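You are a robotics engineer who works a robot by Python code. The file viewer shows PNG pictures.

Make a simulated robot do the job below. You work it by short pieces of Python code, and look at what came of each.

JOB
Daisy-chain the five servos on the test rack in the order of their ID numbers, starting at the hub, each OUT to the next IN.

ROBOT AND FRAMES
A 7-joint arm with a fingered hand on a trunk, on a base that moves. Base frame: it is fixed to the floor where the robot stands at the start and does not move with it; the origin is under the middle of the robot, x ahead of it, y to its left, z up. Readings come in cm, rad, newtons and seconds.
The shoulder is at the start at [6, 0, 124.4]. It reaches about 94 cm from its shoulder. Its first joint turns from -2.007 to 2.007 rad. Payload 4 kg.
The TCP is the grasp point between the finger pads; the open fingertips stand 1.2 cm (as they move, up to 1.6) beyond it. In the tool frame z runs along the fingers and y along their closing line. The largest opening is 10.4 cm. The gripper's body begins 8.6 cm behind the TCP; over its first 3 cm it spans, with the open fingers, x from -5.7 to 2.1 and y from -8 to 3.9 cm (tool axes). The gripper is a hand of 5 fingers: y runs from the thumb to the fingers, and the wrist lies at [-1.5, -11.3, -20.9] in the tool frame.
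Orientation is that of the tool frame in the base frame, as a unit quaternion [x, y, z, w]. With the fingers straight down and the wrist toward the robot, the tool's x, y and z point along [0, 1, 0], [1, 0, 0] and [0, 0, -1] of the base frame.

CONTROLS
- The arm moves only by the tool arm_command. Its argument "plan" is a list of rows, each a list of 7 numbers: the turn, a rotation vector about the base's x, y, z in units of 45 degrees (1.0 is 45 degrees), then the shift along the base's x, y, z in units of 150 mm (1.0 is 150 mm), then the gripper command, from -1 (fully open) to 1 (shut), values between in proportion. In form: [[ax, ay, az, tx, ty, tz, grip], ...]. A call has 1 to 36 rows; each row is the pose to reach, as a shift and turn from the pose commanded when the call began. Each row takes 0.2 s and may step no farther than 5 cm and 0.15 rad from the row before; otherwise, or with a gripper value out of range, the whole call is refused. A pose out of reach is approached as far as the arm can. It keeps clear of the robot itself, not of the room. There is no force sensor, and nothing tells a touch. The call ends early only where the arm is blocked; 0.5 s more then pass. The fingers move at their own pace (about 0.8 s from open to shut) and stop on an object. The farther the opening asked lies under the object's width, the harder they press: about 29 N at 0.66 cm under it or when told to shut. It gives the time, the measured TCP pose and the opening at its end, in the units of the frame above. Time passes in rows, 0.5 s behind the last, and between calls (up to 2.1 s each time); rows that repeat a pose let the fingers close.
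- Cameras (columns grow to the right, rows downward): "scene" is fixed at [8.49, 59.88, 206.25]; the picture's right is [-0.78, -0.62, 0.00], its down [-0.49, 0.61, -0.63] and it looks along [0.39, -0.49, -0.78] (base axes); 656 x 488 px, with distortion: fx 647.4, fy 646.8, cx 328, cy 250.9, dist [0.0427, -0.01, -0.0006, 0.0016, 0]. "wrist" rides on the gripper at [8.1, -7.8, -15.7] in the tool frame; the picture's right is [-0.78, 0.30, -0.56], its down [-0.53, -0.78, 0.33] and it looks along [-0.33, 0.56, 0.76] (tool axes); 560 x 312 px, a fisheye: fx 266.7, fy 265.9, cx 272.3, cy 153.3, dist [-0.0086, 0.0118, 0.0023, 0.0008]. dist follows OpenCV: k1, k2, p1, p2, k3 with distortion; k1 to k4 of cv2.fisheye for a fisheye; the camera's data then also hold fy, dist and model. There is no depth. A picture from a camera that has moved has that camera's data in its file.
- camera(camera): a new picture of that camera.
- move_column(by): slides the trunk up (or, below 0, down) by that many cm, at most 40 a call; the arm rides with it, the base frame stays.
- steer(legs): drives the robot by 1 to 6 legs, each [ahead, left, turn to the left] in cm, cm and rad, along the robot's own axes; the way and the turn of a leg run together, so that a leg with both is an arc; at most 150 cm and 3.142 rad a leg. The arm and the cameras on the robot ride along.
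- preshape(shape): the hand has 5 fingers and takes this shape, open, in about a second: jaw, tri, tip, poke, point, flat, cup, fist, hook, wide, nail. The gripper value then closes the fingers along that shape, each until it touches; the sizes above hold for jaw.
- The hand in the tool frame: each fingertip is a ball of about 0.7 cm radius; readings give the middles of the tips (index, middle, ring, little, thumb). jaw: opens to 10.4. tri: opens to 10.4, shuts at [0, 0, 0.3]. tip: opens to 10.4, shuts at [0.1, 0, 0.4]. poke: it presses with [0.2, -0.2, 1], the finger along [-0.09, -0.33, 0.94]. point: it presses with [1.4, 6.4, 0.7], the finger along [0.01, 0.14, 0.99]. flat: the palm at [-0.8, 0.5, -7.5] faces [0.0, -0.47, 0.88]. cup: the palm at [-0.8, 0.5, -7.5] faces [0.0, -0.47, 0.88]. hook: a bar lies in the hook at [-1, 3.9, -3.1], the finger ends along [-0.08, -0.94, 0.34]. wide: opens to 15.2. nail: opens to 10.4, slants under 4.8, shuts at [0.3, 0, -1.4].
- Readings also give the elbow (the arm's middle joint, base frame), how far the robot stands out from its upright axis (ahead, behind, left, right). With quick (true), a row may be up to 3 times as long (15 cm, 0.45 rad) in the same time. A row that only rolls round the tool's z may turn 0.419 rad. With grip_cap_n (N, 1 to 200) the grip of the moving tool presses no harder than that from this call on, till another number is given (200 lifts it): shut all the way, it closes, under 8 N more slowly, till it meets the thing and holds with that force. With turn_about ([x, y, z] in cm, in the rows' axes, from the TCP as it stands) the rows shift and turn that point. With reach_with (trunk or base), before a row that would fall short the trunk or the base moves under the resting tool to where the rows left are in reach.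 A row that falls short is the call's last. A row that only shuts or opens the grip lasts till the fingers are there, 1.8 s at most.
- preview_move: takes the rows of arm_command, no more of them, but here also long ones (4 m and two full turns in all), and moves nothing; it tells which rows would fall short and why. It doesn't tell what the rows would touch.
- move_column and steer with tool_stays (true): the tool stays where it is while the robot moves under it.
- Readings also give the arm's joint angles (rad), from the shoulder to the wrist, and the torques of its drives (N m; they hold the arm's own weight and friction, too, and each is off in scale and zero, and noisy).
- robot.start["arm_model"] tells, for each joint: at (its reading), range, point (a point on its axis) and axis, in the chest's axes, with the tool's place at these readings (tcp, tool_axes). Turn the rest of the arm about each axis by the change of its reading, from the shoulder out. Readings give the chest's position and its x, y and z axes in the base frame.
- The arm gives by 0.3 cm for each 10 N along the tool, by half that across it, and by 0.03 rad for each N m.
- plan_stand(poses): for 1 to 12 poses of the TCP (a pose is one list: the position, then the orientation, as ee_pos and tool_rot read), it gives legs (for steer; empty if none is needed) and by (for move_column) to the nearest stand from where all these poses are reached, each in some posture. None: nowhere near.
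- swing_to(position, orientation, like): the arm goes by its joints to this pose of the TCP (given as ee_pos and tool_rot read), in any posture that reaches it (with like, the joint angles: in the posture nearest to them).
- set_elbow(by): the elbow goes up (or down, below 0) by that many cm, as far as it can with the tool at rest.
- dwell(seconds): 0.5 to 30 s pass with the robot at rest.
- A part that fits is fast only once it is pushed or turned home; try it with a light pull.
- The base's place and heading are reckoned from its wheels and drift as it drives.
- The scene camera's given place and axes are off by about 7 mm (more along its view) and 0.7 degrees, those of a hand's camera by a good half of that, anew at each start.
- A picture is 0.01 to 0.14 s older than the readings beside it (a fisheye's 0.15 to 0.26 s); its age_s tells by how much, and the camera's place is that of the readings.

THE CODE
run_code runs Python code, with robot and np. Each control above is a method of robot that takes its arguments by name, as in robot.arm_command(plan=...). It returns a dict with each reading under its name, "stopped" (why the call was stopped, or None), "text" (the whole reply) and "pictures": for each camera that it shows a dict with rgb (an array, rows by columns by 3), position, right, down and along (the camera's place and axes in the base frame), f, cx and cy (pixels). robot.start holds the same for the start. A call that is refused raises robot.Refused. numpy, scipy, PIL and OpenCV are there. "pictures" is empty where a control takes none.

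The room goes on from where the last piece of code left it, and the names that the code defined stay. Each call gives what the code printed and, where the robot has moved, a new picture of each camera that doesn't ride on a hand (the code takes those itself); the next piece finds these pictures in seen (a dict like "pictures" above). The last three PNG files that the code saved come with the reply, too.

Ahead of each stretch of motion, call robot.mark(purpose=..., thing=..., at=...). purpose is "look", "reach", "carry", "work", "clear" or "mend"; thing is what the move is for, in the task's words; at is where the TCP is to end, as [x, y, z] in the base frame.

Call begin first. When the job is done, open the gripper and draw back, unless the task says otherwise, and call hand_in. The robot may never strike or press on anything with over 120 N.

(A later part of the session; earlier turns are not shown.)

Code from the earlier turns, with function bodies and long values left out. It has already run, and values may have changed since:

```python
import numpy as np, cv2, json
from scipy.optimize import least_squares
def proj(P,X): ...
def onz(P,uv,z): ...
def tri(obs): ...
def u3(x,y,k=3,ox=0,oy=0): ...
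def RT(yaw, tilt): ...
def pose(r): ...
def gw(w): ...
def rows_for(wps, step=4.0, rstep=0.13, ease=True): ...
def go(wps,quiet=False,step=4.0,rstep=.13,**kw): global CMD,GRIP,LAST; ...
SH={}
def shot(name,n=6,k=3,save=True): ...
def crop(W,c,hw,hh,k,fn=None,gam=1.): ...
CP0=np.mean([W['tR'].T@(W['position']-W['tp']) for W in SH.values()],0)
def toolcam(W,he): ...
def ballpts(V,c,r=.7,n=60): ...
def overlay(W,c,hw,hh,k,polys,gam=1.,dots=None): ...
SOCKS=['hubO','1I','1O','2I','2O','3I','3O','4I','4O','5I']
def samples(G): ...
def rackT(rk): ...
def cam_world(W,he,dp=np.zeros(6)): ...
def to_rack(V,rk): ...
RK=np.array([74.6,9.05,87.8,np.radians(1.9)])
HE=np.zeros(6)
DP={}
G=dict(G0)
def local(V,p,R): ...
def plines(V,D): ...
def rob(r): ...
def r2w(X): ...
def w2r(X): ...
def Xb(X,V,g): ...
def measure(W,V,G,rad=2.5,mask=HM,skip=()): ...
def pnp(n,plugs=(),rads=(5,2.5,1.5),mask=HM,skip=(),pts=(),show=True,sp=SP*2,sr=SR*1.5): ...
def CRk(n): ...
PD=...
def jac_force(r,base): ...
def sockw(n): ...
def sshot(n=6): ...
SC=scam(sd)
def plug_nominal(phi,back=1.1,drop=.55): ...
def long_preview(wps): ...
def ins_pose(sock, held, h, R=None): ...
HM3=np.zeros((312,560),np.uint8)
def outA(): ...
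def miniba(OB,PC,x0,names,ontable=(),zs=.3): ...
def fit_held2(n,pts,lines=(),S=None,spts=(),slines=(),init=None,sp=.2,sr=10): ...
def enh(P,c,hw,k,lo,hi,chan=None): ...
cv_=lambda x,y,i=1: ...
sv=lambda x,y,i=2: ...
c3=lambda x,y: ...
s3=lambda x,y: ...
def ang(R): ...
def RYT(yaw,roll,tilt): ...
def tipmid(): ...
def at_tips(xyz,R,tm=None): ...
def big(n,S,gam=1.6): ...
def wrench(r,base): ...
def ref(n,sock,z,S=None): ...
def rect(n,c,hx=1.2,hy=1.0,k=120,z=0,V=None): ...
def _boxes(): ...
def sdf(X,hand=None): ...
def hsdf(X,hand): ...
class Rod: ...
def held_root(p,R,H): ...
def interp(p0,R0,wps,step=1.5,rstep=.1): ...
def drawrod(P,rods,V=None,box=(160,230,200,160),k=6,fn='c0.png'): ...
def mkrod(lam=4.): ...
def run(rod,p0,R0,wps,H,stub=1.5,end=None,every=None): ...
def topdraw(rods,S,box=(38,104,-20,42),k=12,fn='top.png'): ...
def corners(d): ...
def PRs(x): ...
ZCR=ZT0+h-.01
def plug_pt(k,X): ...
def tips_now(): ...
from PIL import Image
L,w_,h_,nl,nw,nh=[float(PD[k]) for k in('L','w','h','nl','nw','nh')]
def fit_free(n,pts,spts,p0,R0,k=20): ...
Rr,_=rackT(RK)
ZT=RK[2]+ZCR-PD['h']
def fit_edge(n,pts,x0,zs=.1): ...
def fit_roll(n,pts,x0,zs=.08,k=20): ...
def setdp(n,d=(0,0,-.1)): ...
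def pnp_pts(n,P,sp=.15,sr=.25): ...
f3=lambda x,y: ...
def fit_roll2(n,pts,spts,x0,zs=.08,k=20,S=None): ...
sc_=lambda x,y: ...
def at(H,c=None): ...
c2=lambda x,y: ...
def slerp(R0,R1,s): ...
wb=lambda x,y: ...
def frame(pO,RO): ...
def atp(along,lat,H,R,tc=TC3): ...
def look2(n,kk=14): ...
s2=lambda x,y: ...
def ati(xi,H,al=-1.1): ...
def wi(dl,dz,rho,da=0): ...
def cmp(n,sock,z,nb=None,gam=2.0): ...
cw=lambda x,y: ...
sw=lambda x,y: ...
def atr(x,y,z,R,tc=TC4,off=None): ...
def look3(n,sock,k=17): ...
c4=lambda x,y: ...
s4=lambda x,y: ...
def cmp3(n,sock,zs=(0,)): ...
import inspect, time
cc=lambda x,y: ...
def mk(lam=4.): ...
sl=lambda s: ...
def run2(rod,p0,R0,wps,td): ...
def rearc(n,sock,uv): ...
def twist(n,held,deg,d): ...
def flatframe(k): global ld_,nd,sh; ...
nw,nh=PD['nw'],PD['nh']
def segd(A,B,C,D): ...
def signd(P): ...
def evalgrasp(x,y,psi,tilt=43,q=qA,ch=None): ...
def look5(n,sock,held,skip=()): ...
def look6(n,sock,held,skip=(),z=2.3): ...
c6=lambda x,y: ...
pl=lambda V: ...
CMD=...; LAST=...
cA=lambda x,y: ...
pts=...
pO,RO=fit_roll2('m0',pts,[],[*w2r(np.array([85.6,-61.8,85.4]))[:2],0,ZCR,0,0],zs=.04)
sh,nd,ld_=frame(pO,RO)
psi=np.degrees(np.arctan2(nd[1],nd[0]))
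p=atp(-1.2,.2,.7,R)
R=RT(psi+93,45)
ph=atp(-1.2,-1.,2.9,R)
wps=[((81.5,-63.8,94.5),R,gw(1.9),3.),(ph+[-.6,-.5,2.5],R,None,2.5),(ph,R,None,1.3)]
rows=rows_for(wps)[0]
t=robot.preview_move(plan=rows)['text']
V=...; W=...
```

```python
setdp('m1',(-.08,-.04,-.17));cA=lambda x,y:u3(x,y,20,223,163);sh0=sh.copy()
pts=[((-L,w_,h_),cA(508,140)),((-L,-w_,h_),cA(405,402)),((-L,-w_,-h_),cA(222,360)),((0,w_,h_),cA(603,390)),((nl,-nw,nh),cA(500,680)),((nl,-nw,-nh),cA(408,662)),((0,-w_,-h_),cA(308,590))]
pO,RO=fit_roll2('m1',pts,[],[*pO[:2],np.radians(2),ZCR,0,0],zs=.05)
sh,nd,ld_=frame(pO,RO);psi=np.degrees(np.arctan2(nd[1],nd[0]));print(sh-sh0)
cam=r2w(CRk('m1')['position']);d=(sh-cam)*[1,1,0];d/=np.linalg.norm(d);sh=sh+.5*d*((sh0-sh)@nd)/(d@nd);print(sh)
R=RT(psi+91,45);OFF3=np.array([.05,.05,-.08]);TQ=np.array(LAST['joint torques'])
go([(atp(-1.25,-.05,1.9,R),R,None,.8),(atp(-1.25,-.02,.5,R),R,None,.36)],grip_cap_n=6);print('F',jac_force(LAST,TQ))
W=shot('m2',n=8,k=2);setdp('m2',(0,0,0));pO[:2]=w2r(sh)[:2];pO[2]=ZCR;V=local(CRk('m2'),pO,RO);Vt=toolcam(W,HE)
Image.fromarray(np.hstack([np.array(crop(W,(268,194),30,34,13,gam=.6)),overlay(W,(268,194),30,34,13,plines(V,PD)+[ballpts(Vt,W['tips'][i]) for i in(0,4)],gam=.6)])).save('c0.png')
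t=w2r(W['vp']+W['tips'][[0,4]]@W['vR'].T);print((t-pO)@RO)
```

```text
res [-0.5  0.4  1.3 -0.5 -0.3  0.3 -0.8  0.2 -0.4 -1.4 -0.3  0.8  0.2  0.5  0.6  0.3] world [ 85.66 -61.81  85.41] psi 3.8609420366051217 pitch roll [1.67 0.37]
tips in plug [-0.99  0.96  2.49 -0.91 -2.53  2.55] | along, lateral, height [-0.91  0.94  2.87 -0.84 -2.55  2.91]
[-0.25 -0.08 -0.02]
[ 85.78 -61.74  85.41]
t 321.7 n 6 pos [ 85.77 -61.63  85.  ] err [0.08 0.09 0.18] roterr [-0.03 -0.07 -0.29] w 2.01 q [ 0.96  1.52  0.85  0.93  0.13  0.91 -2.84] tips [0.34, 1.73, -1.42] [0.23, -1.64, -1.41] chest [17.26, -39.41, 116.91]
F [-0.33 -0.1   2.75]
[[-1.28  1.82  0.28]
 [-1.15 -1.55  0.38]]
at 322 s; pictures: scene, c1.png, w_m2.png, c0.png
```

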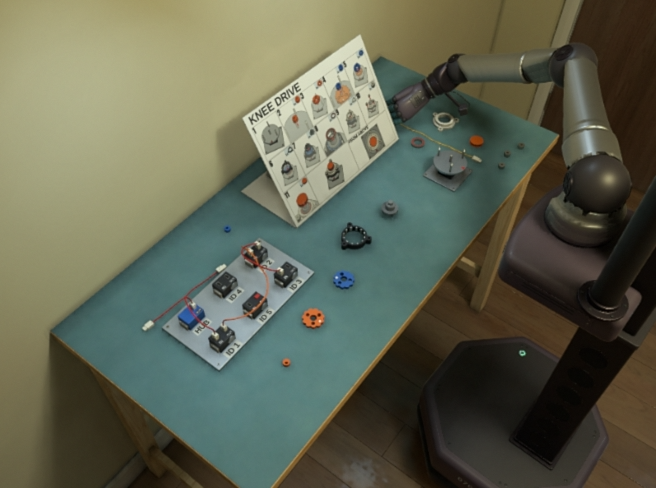

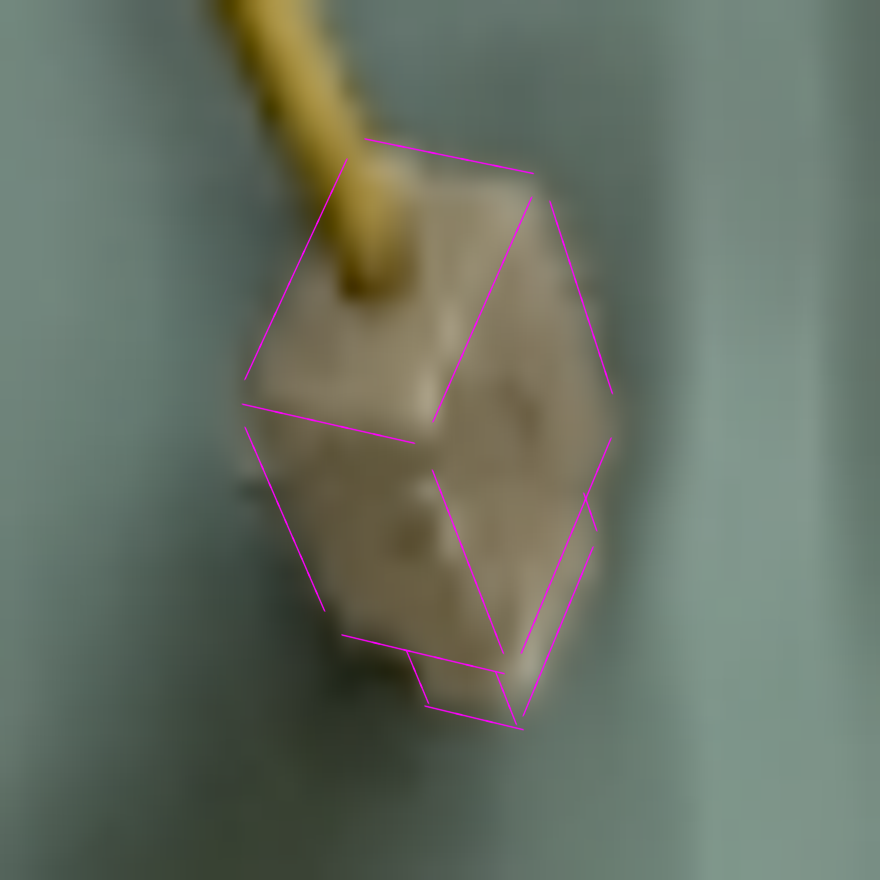

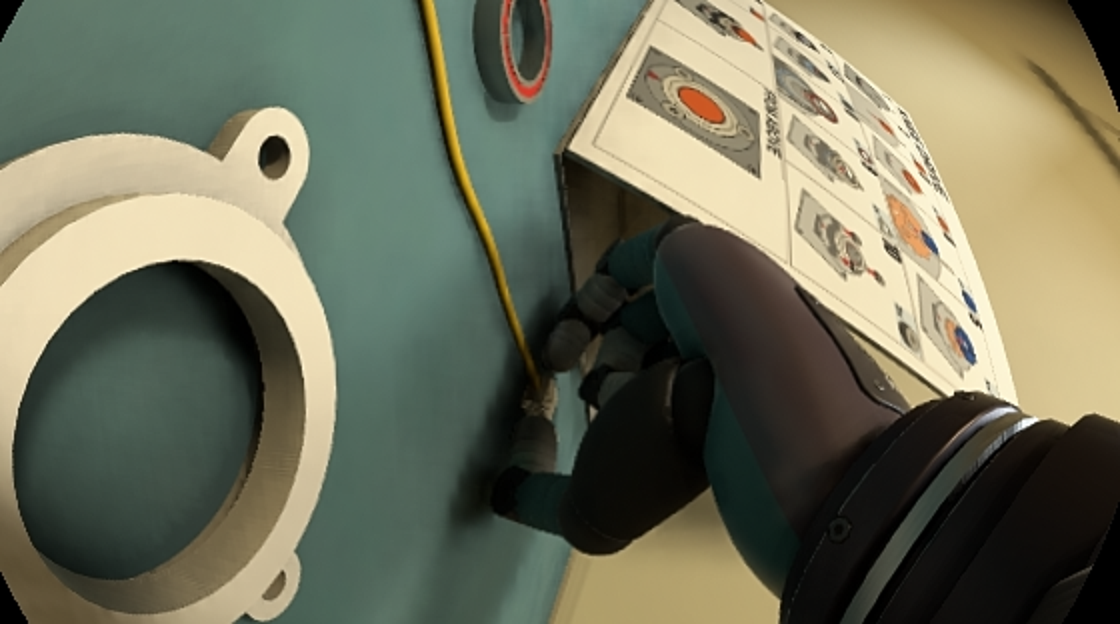

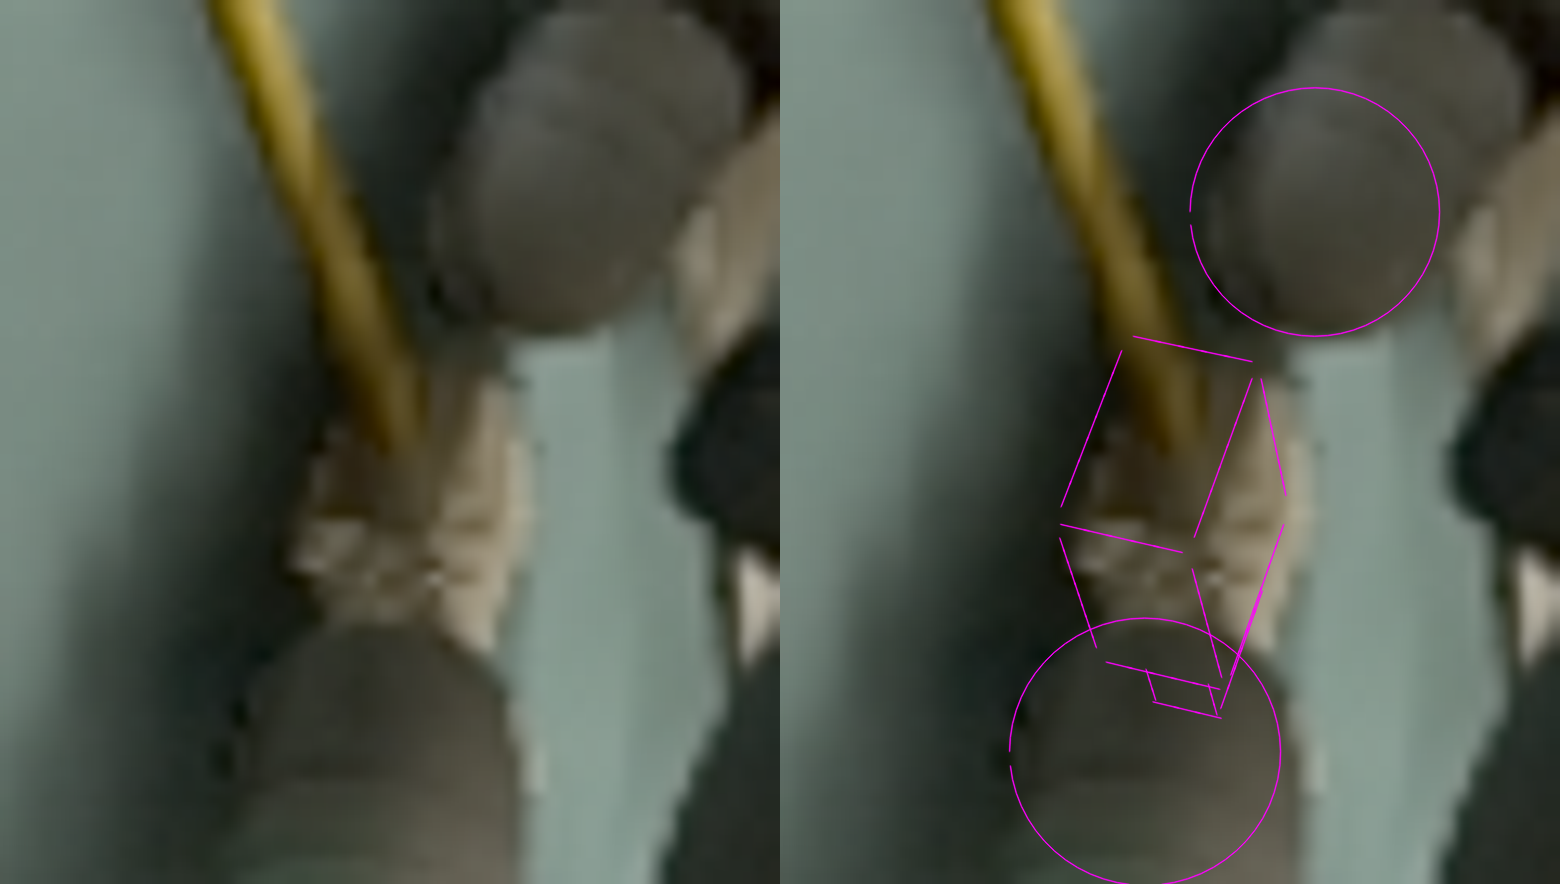

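```python
go([(CMD[0]+[0,0,-.1],None,None),(None,None,1.),(None,None,1.)],grip_cap_n=6);print('F',jac_force(LAST,TQ))
Hn=plug_nominal(45,1.25,.4);Hn=(Hn[0]+[0,-.15,0],Hn[1])
W=shot('m3',n=6,save=False);Vt=toolcam(W,HE);im0=overlay(W,(268,194),30,34,13,plines(local(Vt,*Hn),PD),gam=.6)
if .5<LAST['gripper_width']<1.45:
    robot.mark(purpose='carry',thing='yellow lead, first plug to ID 3 OUT',at=[70.5,-2.6,90.5])
    c=CMD[0].copy();go([(c+[0,-.3,1.6],None,None,.8),(c+[-.8,-1.6,4.2],None,None,1.2)],grip_cap_n=6)
W=shot('m4',n=10,k=2);setdp('m4',(0,0,0));Vt=toolcam(W,HE)
Image.fromarray(np.hstack([im0,overlay(W,(268,194),30,34,13,plines(local(Vt,*Hn),PD),gam=.6)])).save('c0.png')
```

```text
t 322.9 n 3 pos [ 85.75 -61.45  84.96] err [0.06 0.27 0.24] roterr [-0.03 -0.07 -0.29] w 0.99 q [ 0.96  1.52  0.85  0.92  0.14  0.92 -2.84] tips [0.36, 1.07, -1.42] [0.31, -1.33, -1.63] chest [17.25, -39.38, 116.91]
F [2.74 1.06 3.39]
t 324.9 n 6 pos [ 84.93 -63.18  88.85] err [ 0.04  0.14 -0.07] roterr [-0.03 -0.07 -0.29] w 0.81 q [ 1.    1.45  0.86  0.97  0.14  0.95 -2.81] tips [0.35, 0.93, -1.49] [0.36, -1.28, -1.52] chest [17.28, -39.42, 116.91]
at 325 s; pictures: scene, w_m4.png, c0.png
```

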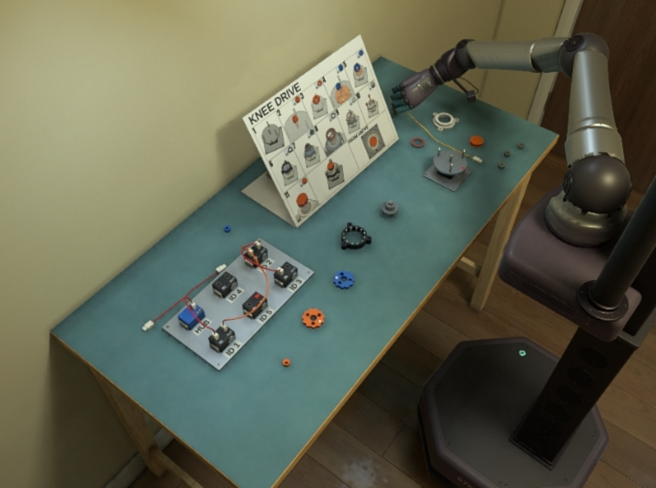

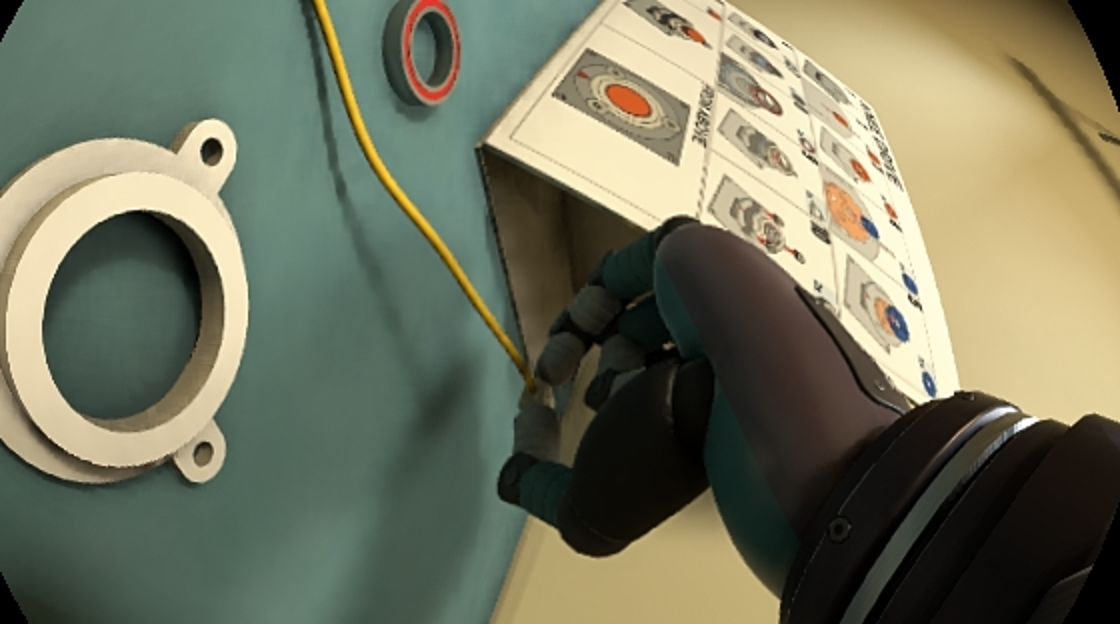

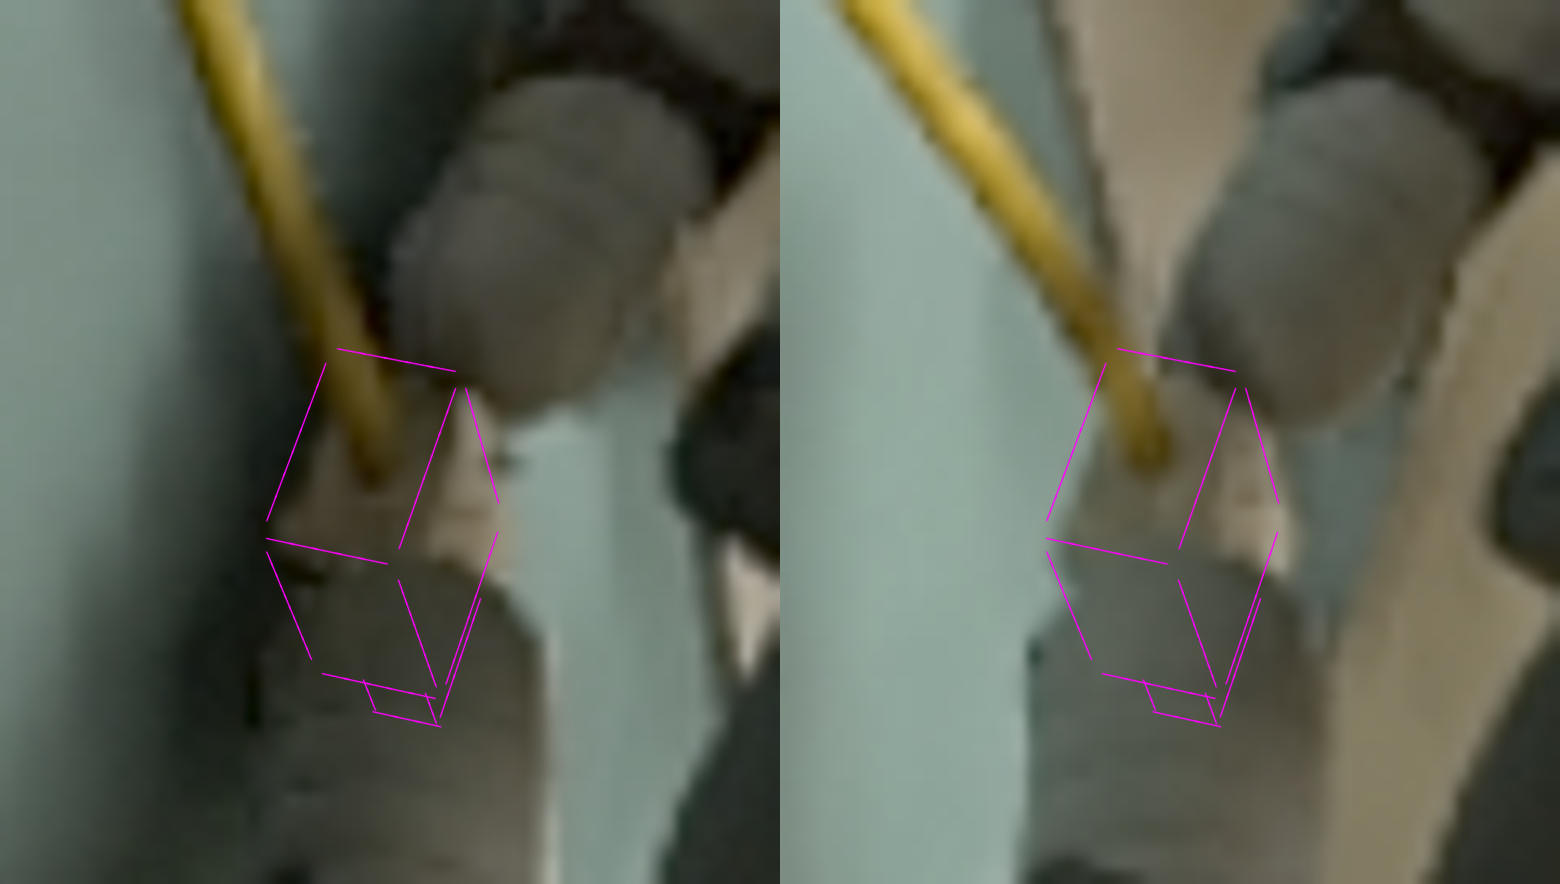

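```python
c=CMD[0].copy();print(c)
for w in [((75,45),(45,40),(10,25),(-15,0)),((80,45),(55,45),(25,35),(0,15))]:
    wps=[((78,-65,99),RT(*w[0]),None,3.),((68,-65.5,107),RT(*w[1]),None,3.),((60,-65,114),RT(*w[2]),None,3.),((57,-65,122),RT(*w[3]),None,3.)]
    rows=rows_for(wps,rstep=.13)[0];t=robot.preview_move(plan=rows)['text'];print(w,len(rows),t[:160].split('\n')[0])
# poses after the drive back, as offsets from the present base
dy=-39.2;Rins=RT(2.2,-45)
sh_=lambda p:np.array(p)+[0,dy,0]
long_preview([((78,-65,99),RT(75,45)),((68,-65.5,107),RT(45,40)),((60,-65,114),RT(10,25)),((57,-65,122),RT(-15,0)),(sh_((50.5,-23.5,114)),RT(-22,-12)),(sh_((51,-23,111)),RT(-22,-15)),(sh_((58,-16,104)),RT(-12,-30)),(sh_((70.5,-2.6,92)),Rins),(sh_((70.5,-2.6,88.5)),Rins),(sh_((66,-8,98)),RT(-15,-10)),(sh_((54,-19,90)),RT(-45,45)),(sh_((54,-19,85)),RT(-45,45)),(sh_((66,-5,104)),RT(-20,0)),(sh_((79,11,95)),Rins),(sh_((79,11,88.5)),Rins)])
```

```text
[ 84.89 -63.32  88.92]
((75, 45), (45, 40), (10, 25), (-15, 0)) 21 every row is in reach
((80, 45), (55, 45), (25, 35), (0, 15)) 20 every row is in reach
every row is in reach
at 325 s; pictures: scene
```

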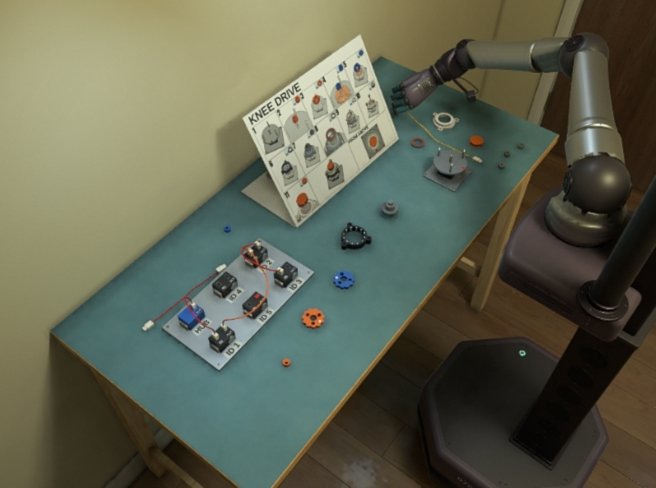

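```python
wps=[((78,-65,99),RT(80,45),None,2.6),((68,-65,107),RT(55,45),None,2.8),((60,-64.5,114),RT(25,35),None,2.6),((57,-64.5,122),RT(0,15),None,2.6)]
go(wps,rstep=.12,grip_cap_n=6)
W=shot('m5',n=10,k=2);setdp('m5',(0,0,0));Vt=toolcam(W,HE);S=sshot()
Image.fromarray(np.hstack([overlay(W,(268,194),30,34,12,plines(local(Vt,*Hn),PD),gam=.9),np.array(crop(S,(480,110),70,102,4,gam=.8))])).save('c0.png')
```

```text
t 329.5 n 20 pos [ 56.91 -64.28 122.01] err [-0.09  0.22  0.01] roterr [-0.11  0.14 -0.18] w 0.81 q [ 1.77 -0.15  0.92  1.92  0.62  0.77 -1.23] tips [0.35, 0.93, -1.49] [0.36, -1.28, -1.52] chest [17.22, -39.33, 116.74]
at 330 s; pictures: scene, w_m5.png, c0.png
```

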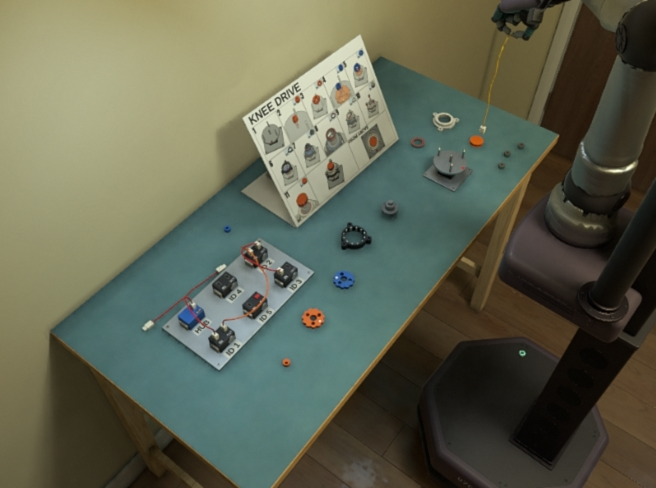

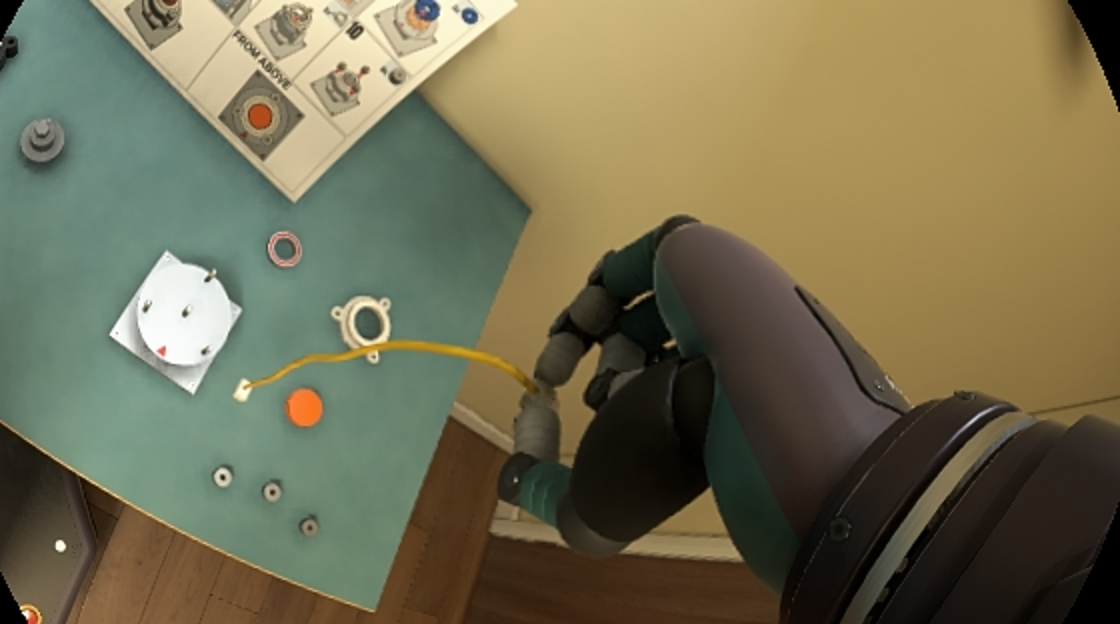

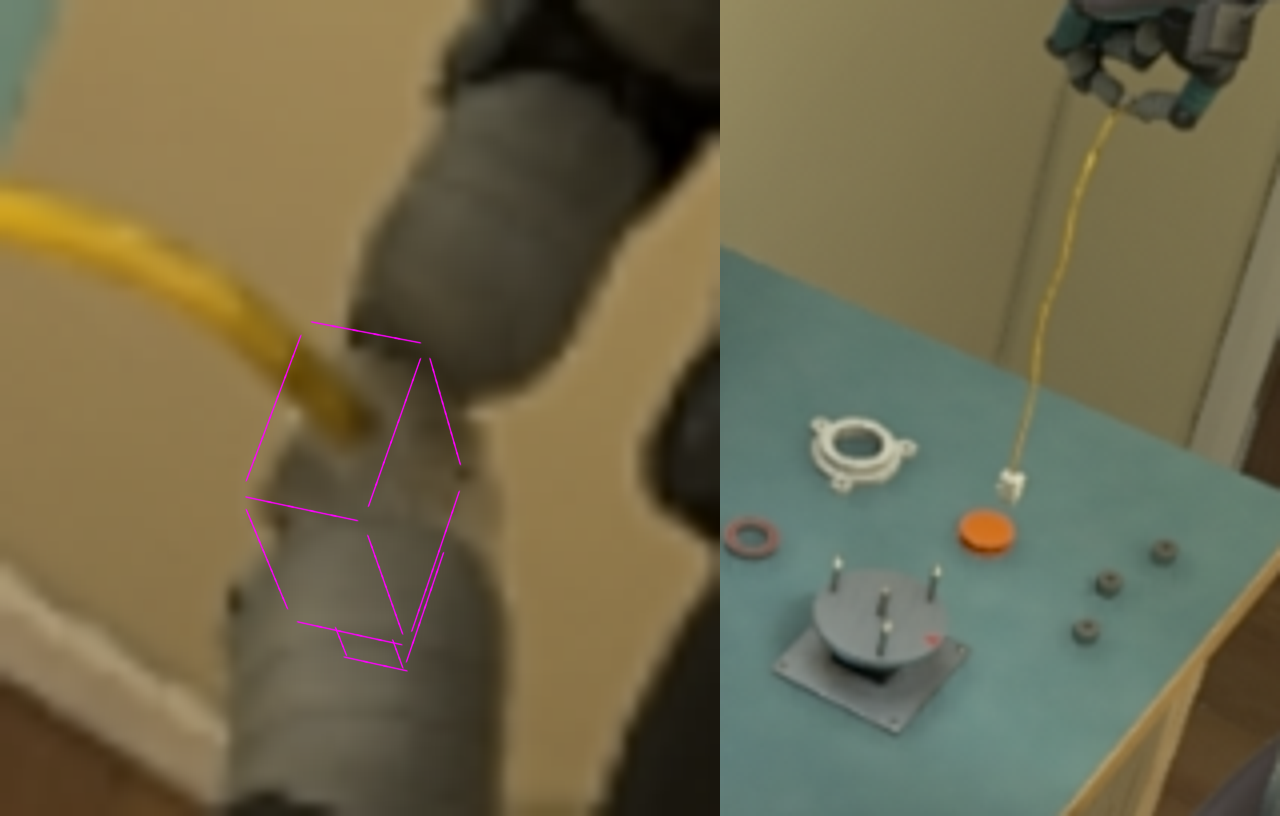

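```python
X,e=tri([(CRk('m5'),np.array([121.,195])),(SC,np.array([483,129.3]))]);Xt=r2w(X);print(Xt,e,Xt-CMD[0])
if Xt[2]>95.3:
    r=robot.steer(legs=[[0,40,0]]);LAST=r;CMD=list(pose(r));print(r['stopped'],r['robot x, y, heading'],CMD[0],ang(CMD[1]),r['clock'],r['gripper_width'])
    W=shot('m6',n=8,k=2)
```

```text
[ 56.2  -60.05  98.68] [array([-0.4,  1.2]), array([-0.7, -0.3])] [ -0.8    4.45 -23.32]
None [17.42, 0.54, 0.005] [ 57.14 -24.31 122.1 ] yaw -0.1 roll 0.2 tilt 15.2 333.1 0.77
at 334 s; pictures: scene, w_m6.png
```

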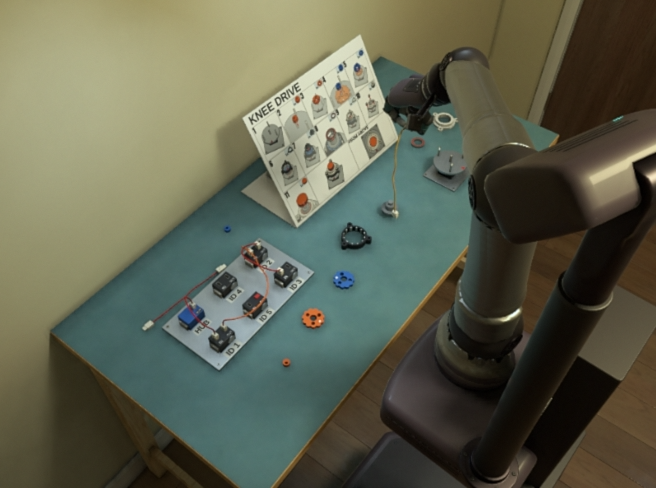

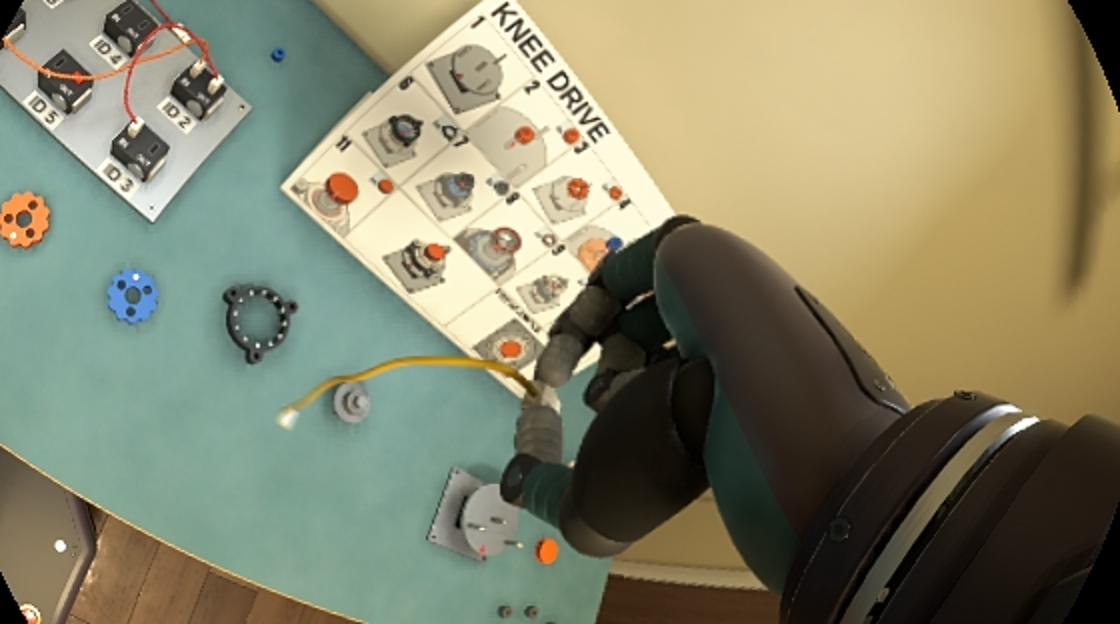

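```python
W=shot('m6',n=10,save=False);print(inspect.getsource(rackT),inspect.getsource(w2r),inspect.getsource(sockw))
def refit(n,rads=(6,3,1.5),skip=SOCKS):
    global RK,Rr
    W=SH[n];X=samples(G)[0];x=np.zeros(9);R0_=RK.copy()
    def VV(x): return to_rack(cam_world(W,HE,x[3:]),R0_+[x[0],x[1],0,x[2]])
    for rad in rads:
        m=measure(W,VV(x),G,rad,HM3,skip)
        def res(x):
            V=VV(x);return np.concatenate([x[:2]/1.,[x[2]/.01],(x[3:6]-[0,0,-.03])/.08,x[6:]/np.radians(.12),rob(((proj(V,Xb(X,V,G)[m[0]])-m[1])*m[2]).sum(1)/max(.4,rad/4))*.8])
        x=least_squares(res,x,x_scale='jac').x
    print('edges',len(m[0]),'dRK',x[:2],np.degrees(x[2]),'dp',x[3:6],np.degrees(x[6:]));return R0_+[x[0],x[1],0,x[2]],x[3:]
RKn,dp=refit('m6');RK[:]=RKn;Rr=rackT(RK)[0];DP['m6']=dp;pnp('m6',mask=HM3,skip=SOCKS,rads=(1.5,));print(RK,sockw('3O'))
S=sshot();Image.fromarray(np.hstack([np.array(crop(W,(130,200),40,40,8,gam=.9)),np.array(crop(S,(388,205),40,40,8,gam=.8))])).save('c0.png')
```

```text
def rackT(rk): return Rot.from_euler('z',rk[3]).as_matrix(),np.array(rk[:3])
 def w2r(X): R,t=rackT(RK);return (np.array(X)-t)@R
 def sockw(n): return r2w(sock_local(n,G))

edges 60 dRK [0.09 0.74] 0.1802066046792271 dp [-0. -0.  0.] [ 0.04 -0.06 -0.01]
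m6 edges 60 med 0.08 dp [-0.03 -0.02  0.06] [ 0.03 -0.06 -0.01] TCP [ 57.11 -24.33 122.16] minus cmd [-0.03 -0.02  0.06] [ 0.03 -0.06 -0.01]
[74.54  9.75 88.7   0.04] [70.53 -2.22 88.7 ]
at 337 s; pictures: d.png, c0.png
```

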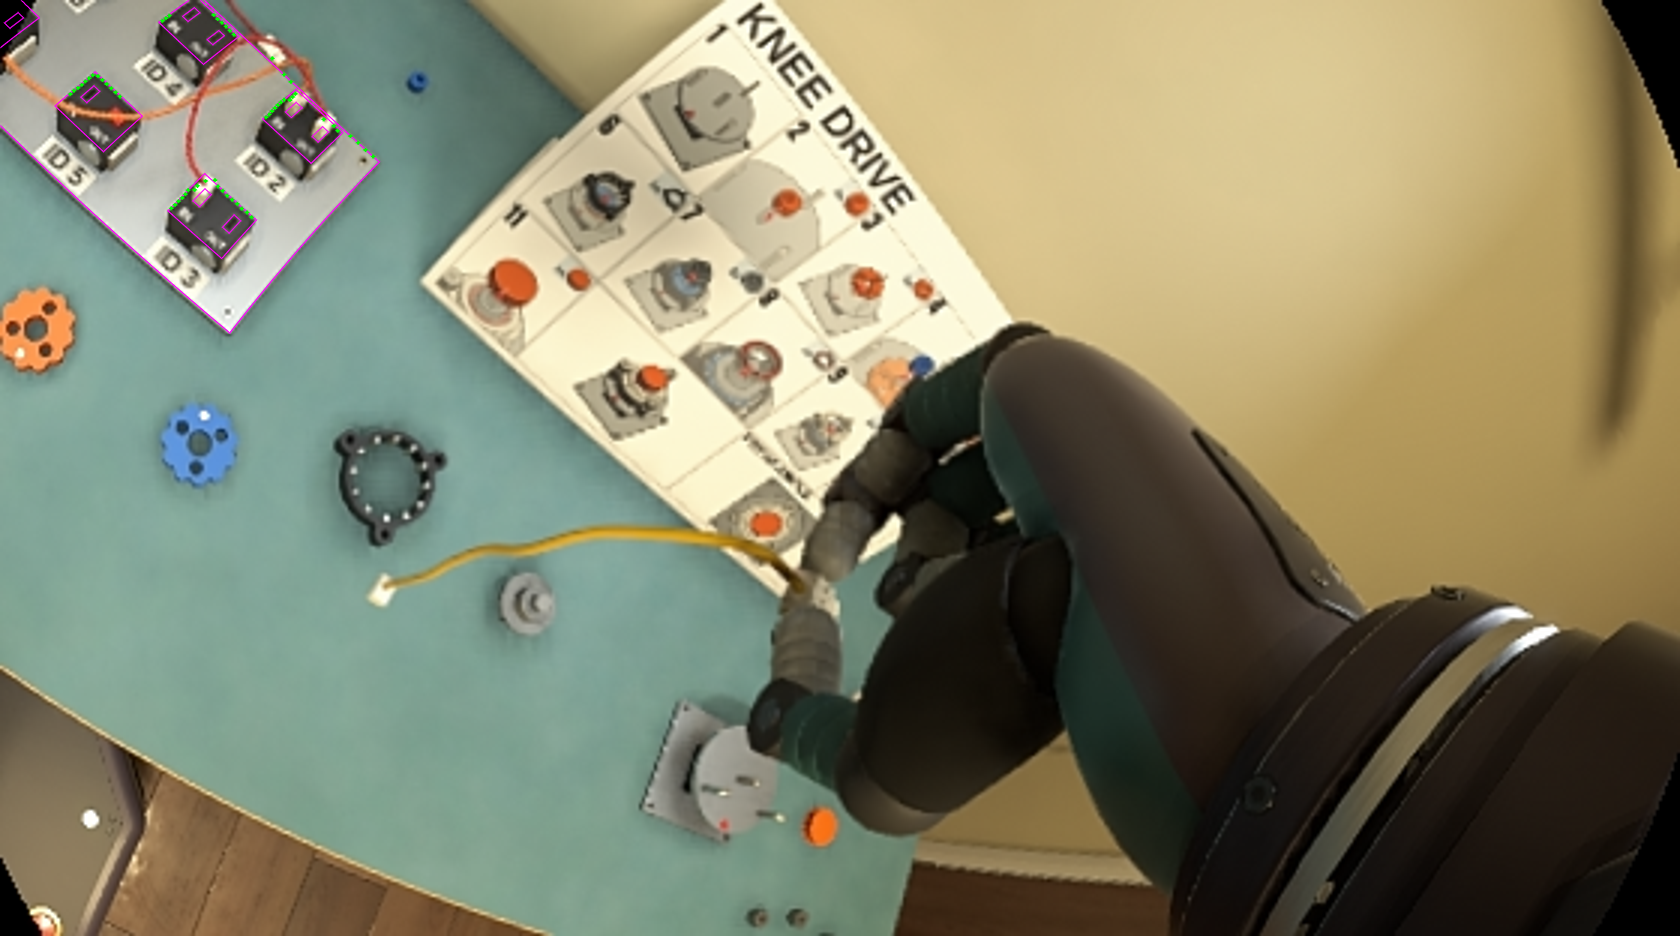

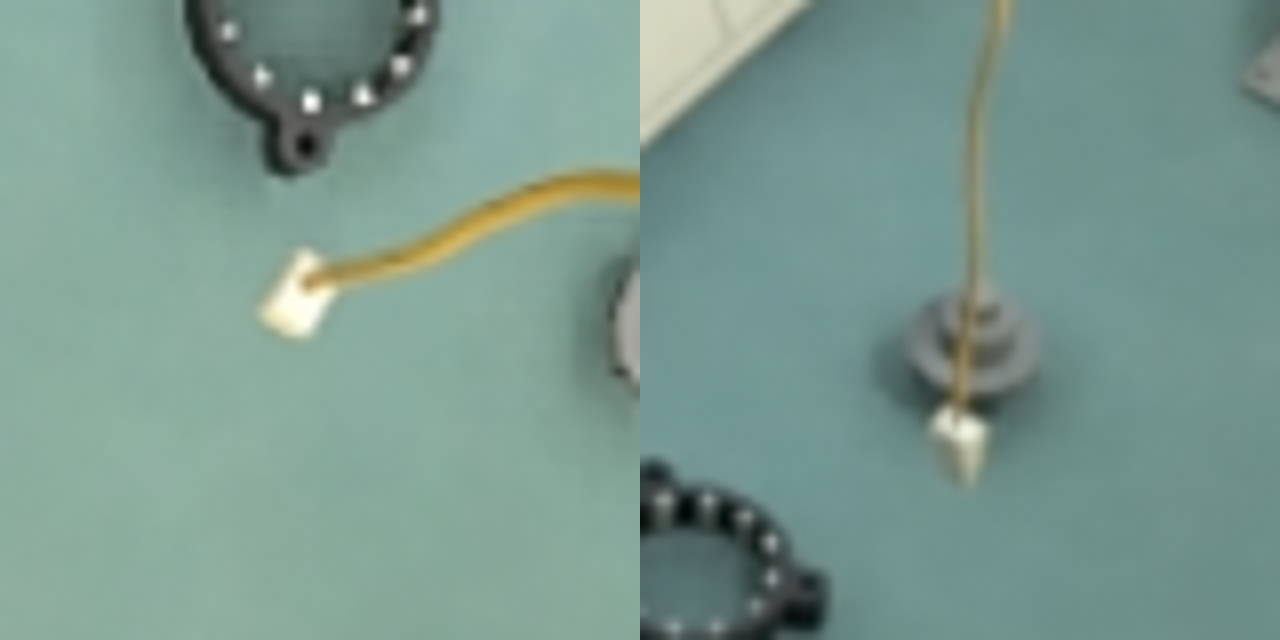

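```python
X,e=tri([(CRk('m6'),np.array([127.5,197])),(SC,np.array([388,219.]))]);Xt=r2w(X);off=Xt-CMD[0];print(Xt,e,off)
W=SH['m6'];Image.fromarray(np.hstack([np.array(crop(W,(268,196),20,20,20,gam=1.)),overlay(W,(268,196),20,20,20,plines(local(toolcam(W,HE),*Hn),PD),gam=.9)])).save('c0.png')
pins,Rins=ins_pose('3O',Hn,1.5);print(pins,ang(Rins))
zt=ZT+1.2-off[2]
wY=[((50.5,-26,zt+3),RT(0,5),None,2.4),((50,-26,zt),RT(0,2),None,1.),((52.5,-23,zt-2),RT(0,-3),None,1.6),((59,-15.5,104),RT(0,-20),None,2.4),((66,-7,98),RT(2,-38),None,2.4),(pins+[-.5,-.3,2],Rins,None,2.2),(pins,Rins,None,1.2)]
rows=rows_for(wY,rstep=.12)[0];t=robot.preview_move(plan=rows)['text'];print(len(rows),t[:300].split('\n')[0])
```

```text
[ 57.03 -21.2   98.11] [array([ 0. , -0.2]), array([0.1, 0. ])] [ -0.11   3.11 -23.99]
[70.66 -1.81 90.98] yaw 2.4 roll 0.0 tilt -45.0
29 every row is in reach
at 337 s; pictures: scene, c0.png
```

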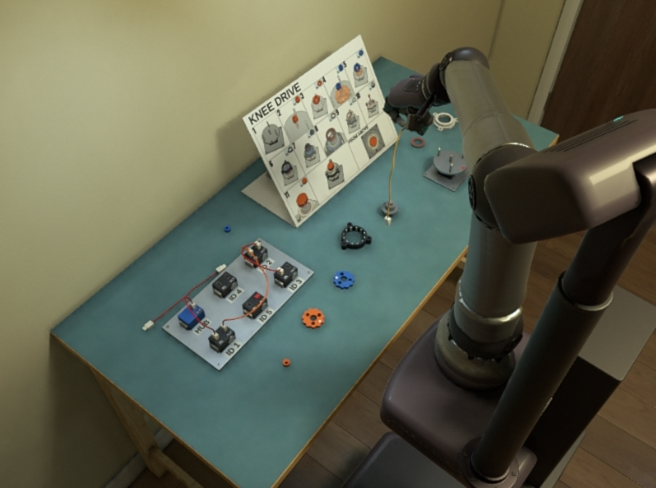

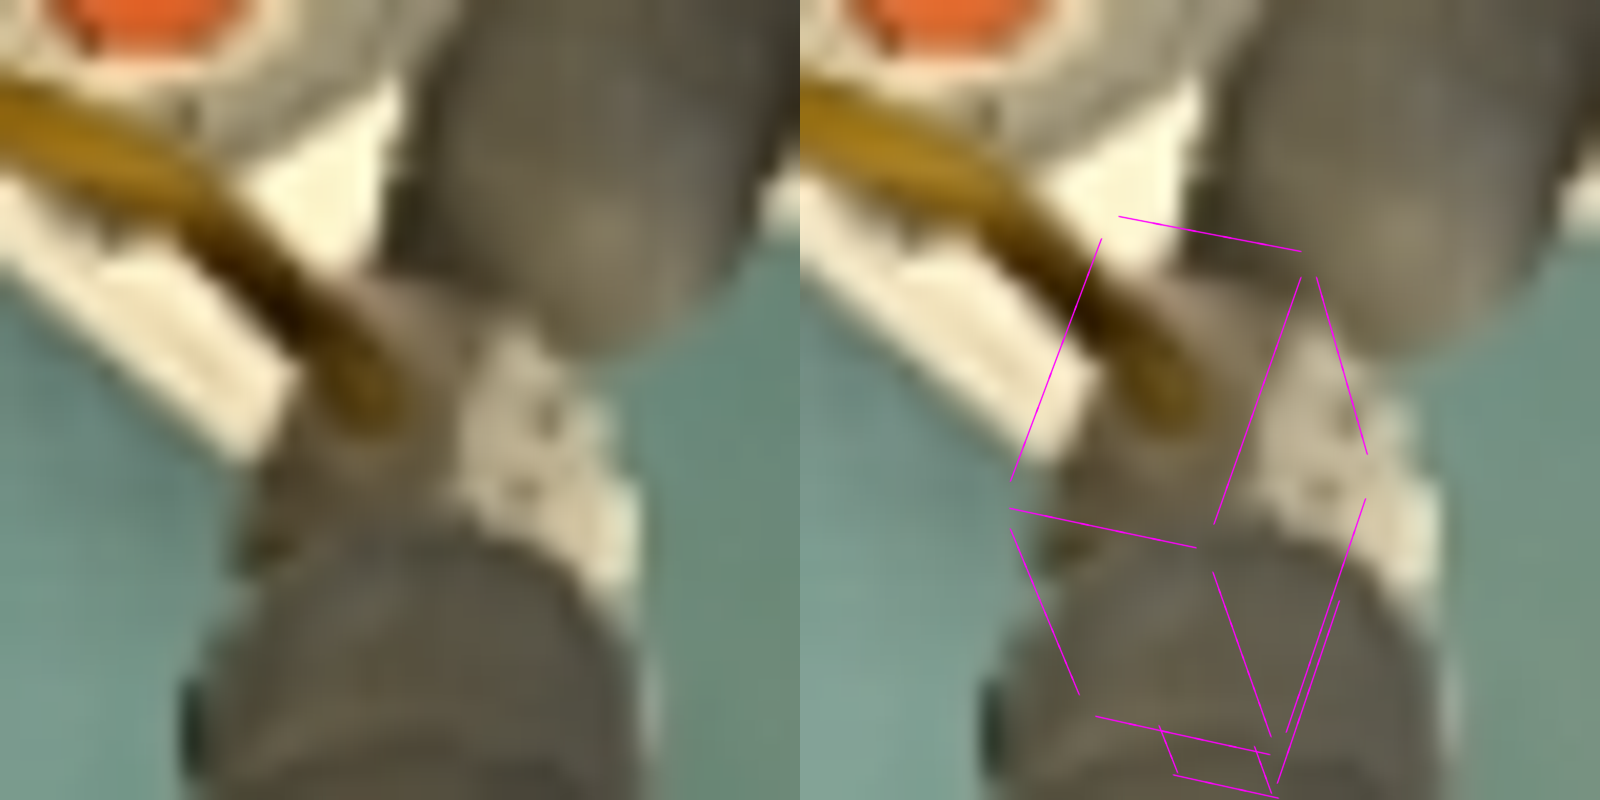

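```python
import inspect
L=PD.get('L',1.63) if 'L' not in globals() else L
print(L,w_,h_,PD)
Hy=fit_held2('m6',[((-L,w_,-h_),c6(335,268),.5),((-L,w_,h_),c6(520,305),.5),((-L,-w_,-h_),c6(228,545),.7),((0,w_,h_),c6(640,520),.9)],init=Hn)
print(Hy)
print(ins_pose('3O',Hy,1.5))
crop(SH['m6'],(268,196),20,20,20,'c0.png',gam=1.5)
```

```text
1.63 0.6 0.37 {'L': 1.63, 'w': 0.6, 'h': 0.37, 'nl': np.float64(0.7315843496844958), 'nw': 0.46, 'nh': np.float64(0.18797225750237115)}
res [-0.  -0.2  0.6 -0.7 -0.7  0.8 -0.3  0.2]
rot(roll,pitch,yaw) [ 1.73 -6.15  0.4 ] sd [0.09 0.1  0.16] [2.53 2.65 2.66]
in rack: shoulder [-19.08 -33.82  33.92] nose tip [-19.1  -34.48  33.62] axis [-0.04 -0.92 -0.4 ] width dir [ 1.   -0.05  0.03]
tips in plug [-1.33  1.18  0.19 -1.34 -1.04  0.48]
(array([-0.6 , -0.23, -0.31]), array([[-0.78, -0.02, -0.63],
       [ 0.01,  1.  , -0.03],
       [ 0.63, -0.03, -0.78]]))
(array([70.72, -1.59, 91.2 ]), array([[-0.04,  1.  , -0.06],
       [ 0.63,  0.07,  0.78],
       [ 0.78, -0.01, -0.63]]))
c0.png origin 248 176 k 20
at 337 s; pictures: c1.png, c0.png
```

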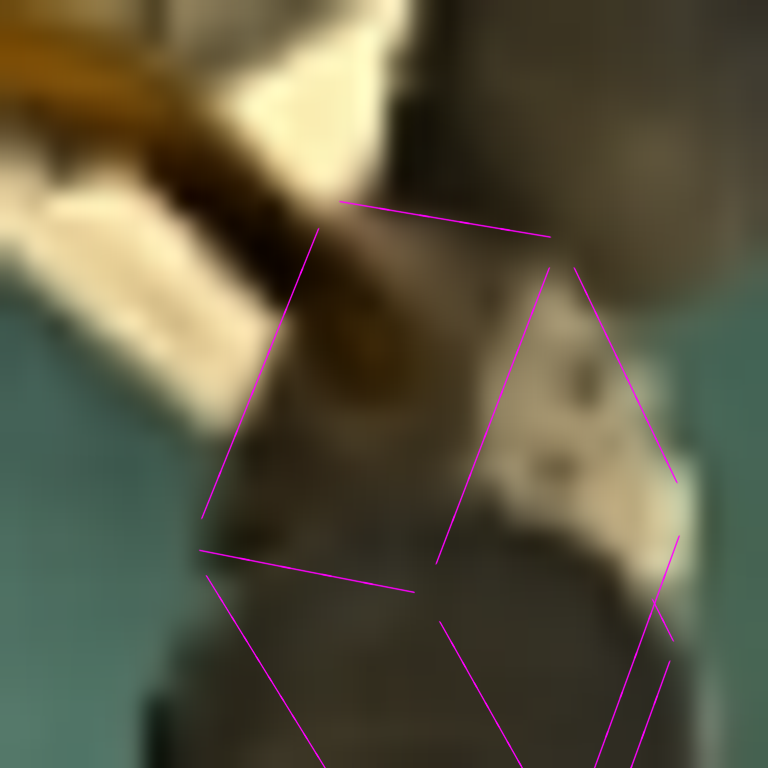

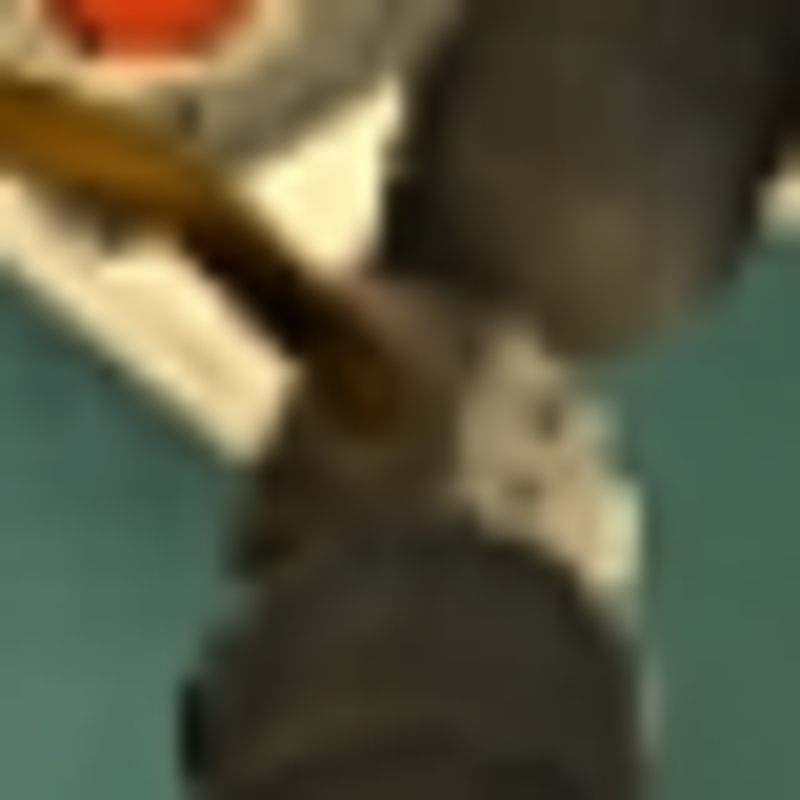

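```python
Rins=RT(2.6,-50);pins,_=ins_pose('3O',Hy,1.6,Rins)
wY2=wY[:-2]+[(pins+[-.5,-.3,2.0],Rins,None,2.2),(pins,Rins,None,1.2)]
rows,_,_,_=rows_for(wY2,rstep=.12);print(len(rows))
t=robot.preview_move(plan=rows)['text'].split('fingertips')[0];print(t)
```

```text
29
every row is in reach
at 337 s; pictures: scene
```

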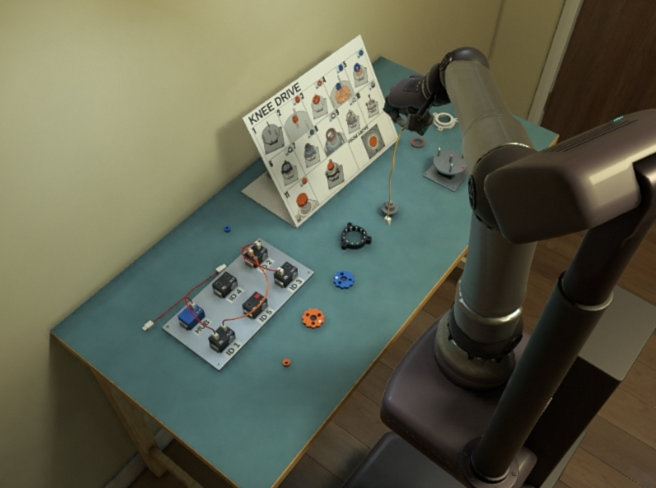

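```python
robot.mark(purpose='carry',thing='yellow lead plug to ID 3 OUT',at=[float(x) for x in pins])
go(wY2,rstep=.12,grip_cap_n=6)
W,S=look6('y1','3O',Hy)
crop(W,(280,156),280,156,2,'w.png')
```

```text
t 342.9 n 29 pos [70.7  -1.72 91.28] err [-0.03 -0.14 -0.01] roterr [ 0.16 -0.07  0.05] w 0.76 q [ 1.08  1.19  0.74  1.79  0.91  0.46 -1.34] tips [0.3, 0.94, -1.32] [0.29, -1.36, -1.45] chest [17.32, 0.61, 116.81]
y1 edges 113 med 0.12 dp [ 0.08 -0.08  0.07] [ 0.04  0.   -0.1 ] TCP [70.78 -1.8  91.35] minus cmd [ 0.05 -0.22  0.06] [ 0.2  -0.07 -0.05]
nose rel socket [ 0.04 -0.22  1.65] axis [ 0.01 -0.02 -1.  ] width [ 1.   -0.03  0.01]
w.png origin 0 0 k 2
at 343 s; pictures: scene, c0.png, c1.png, w.png
```

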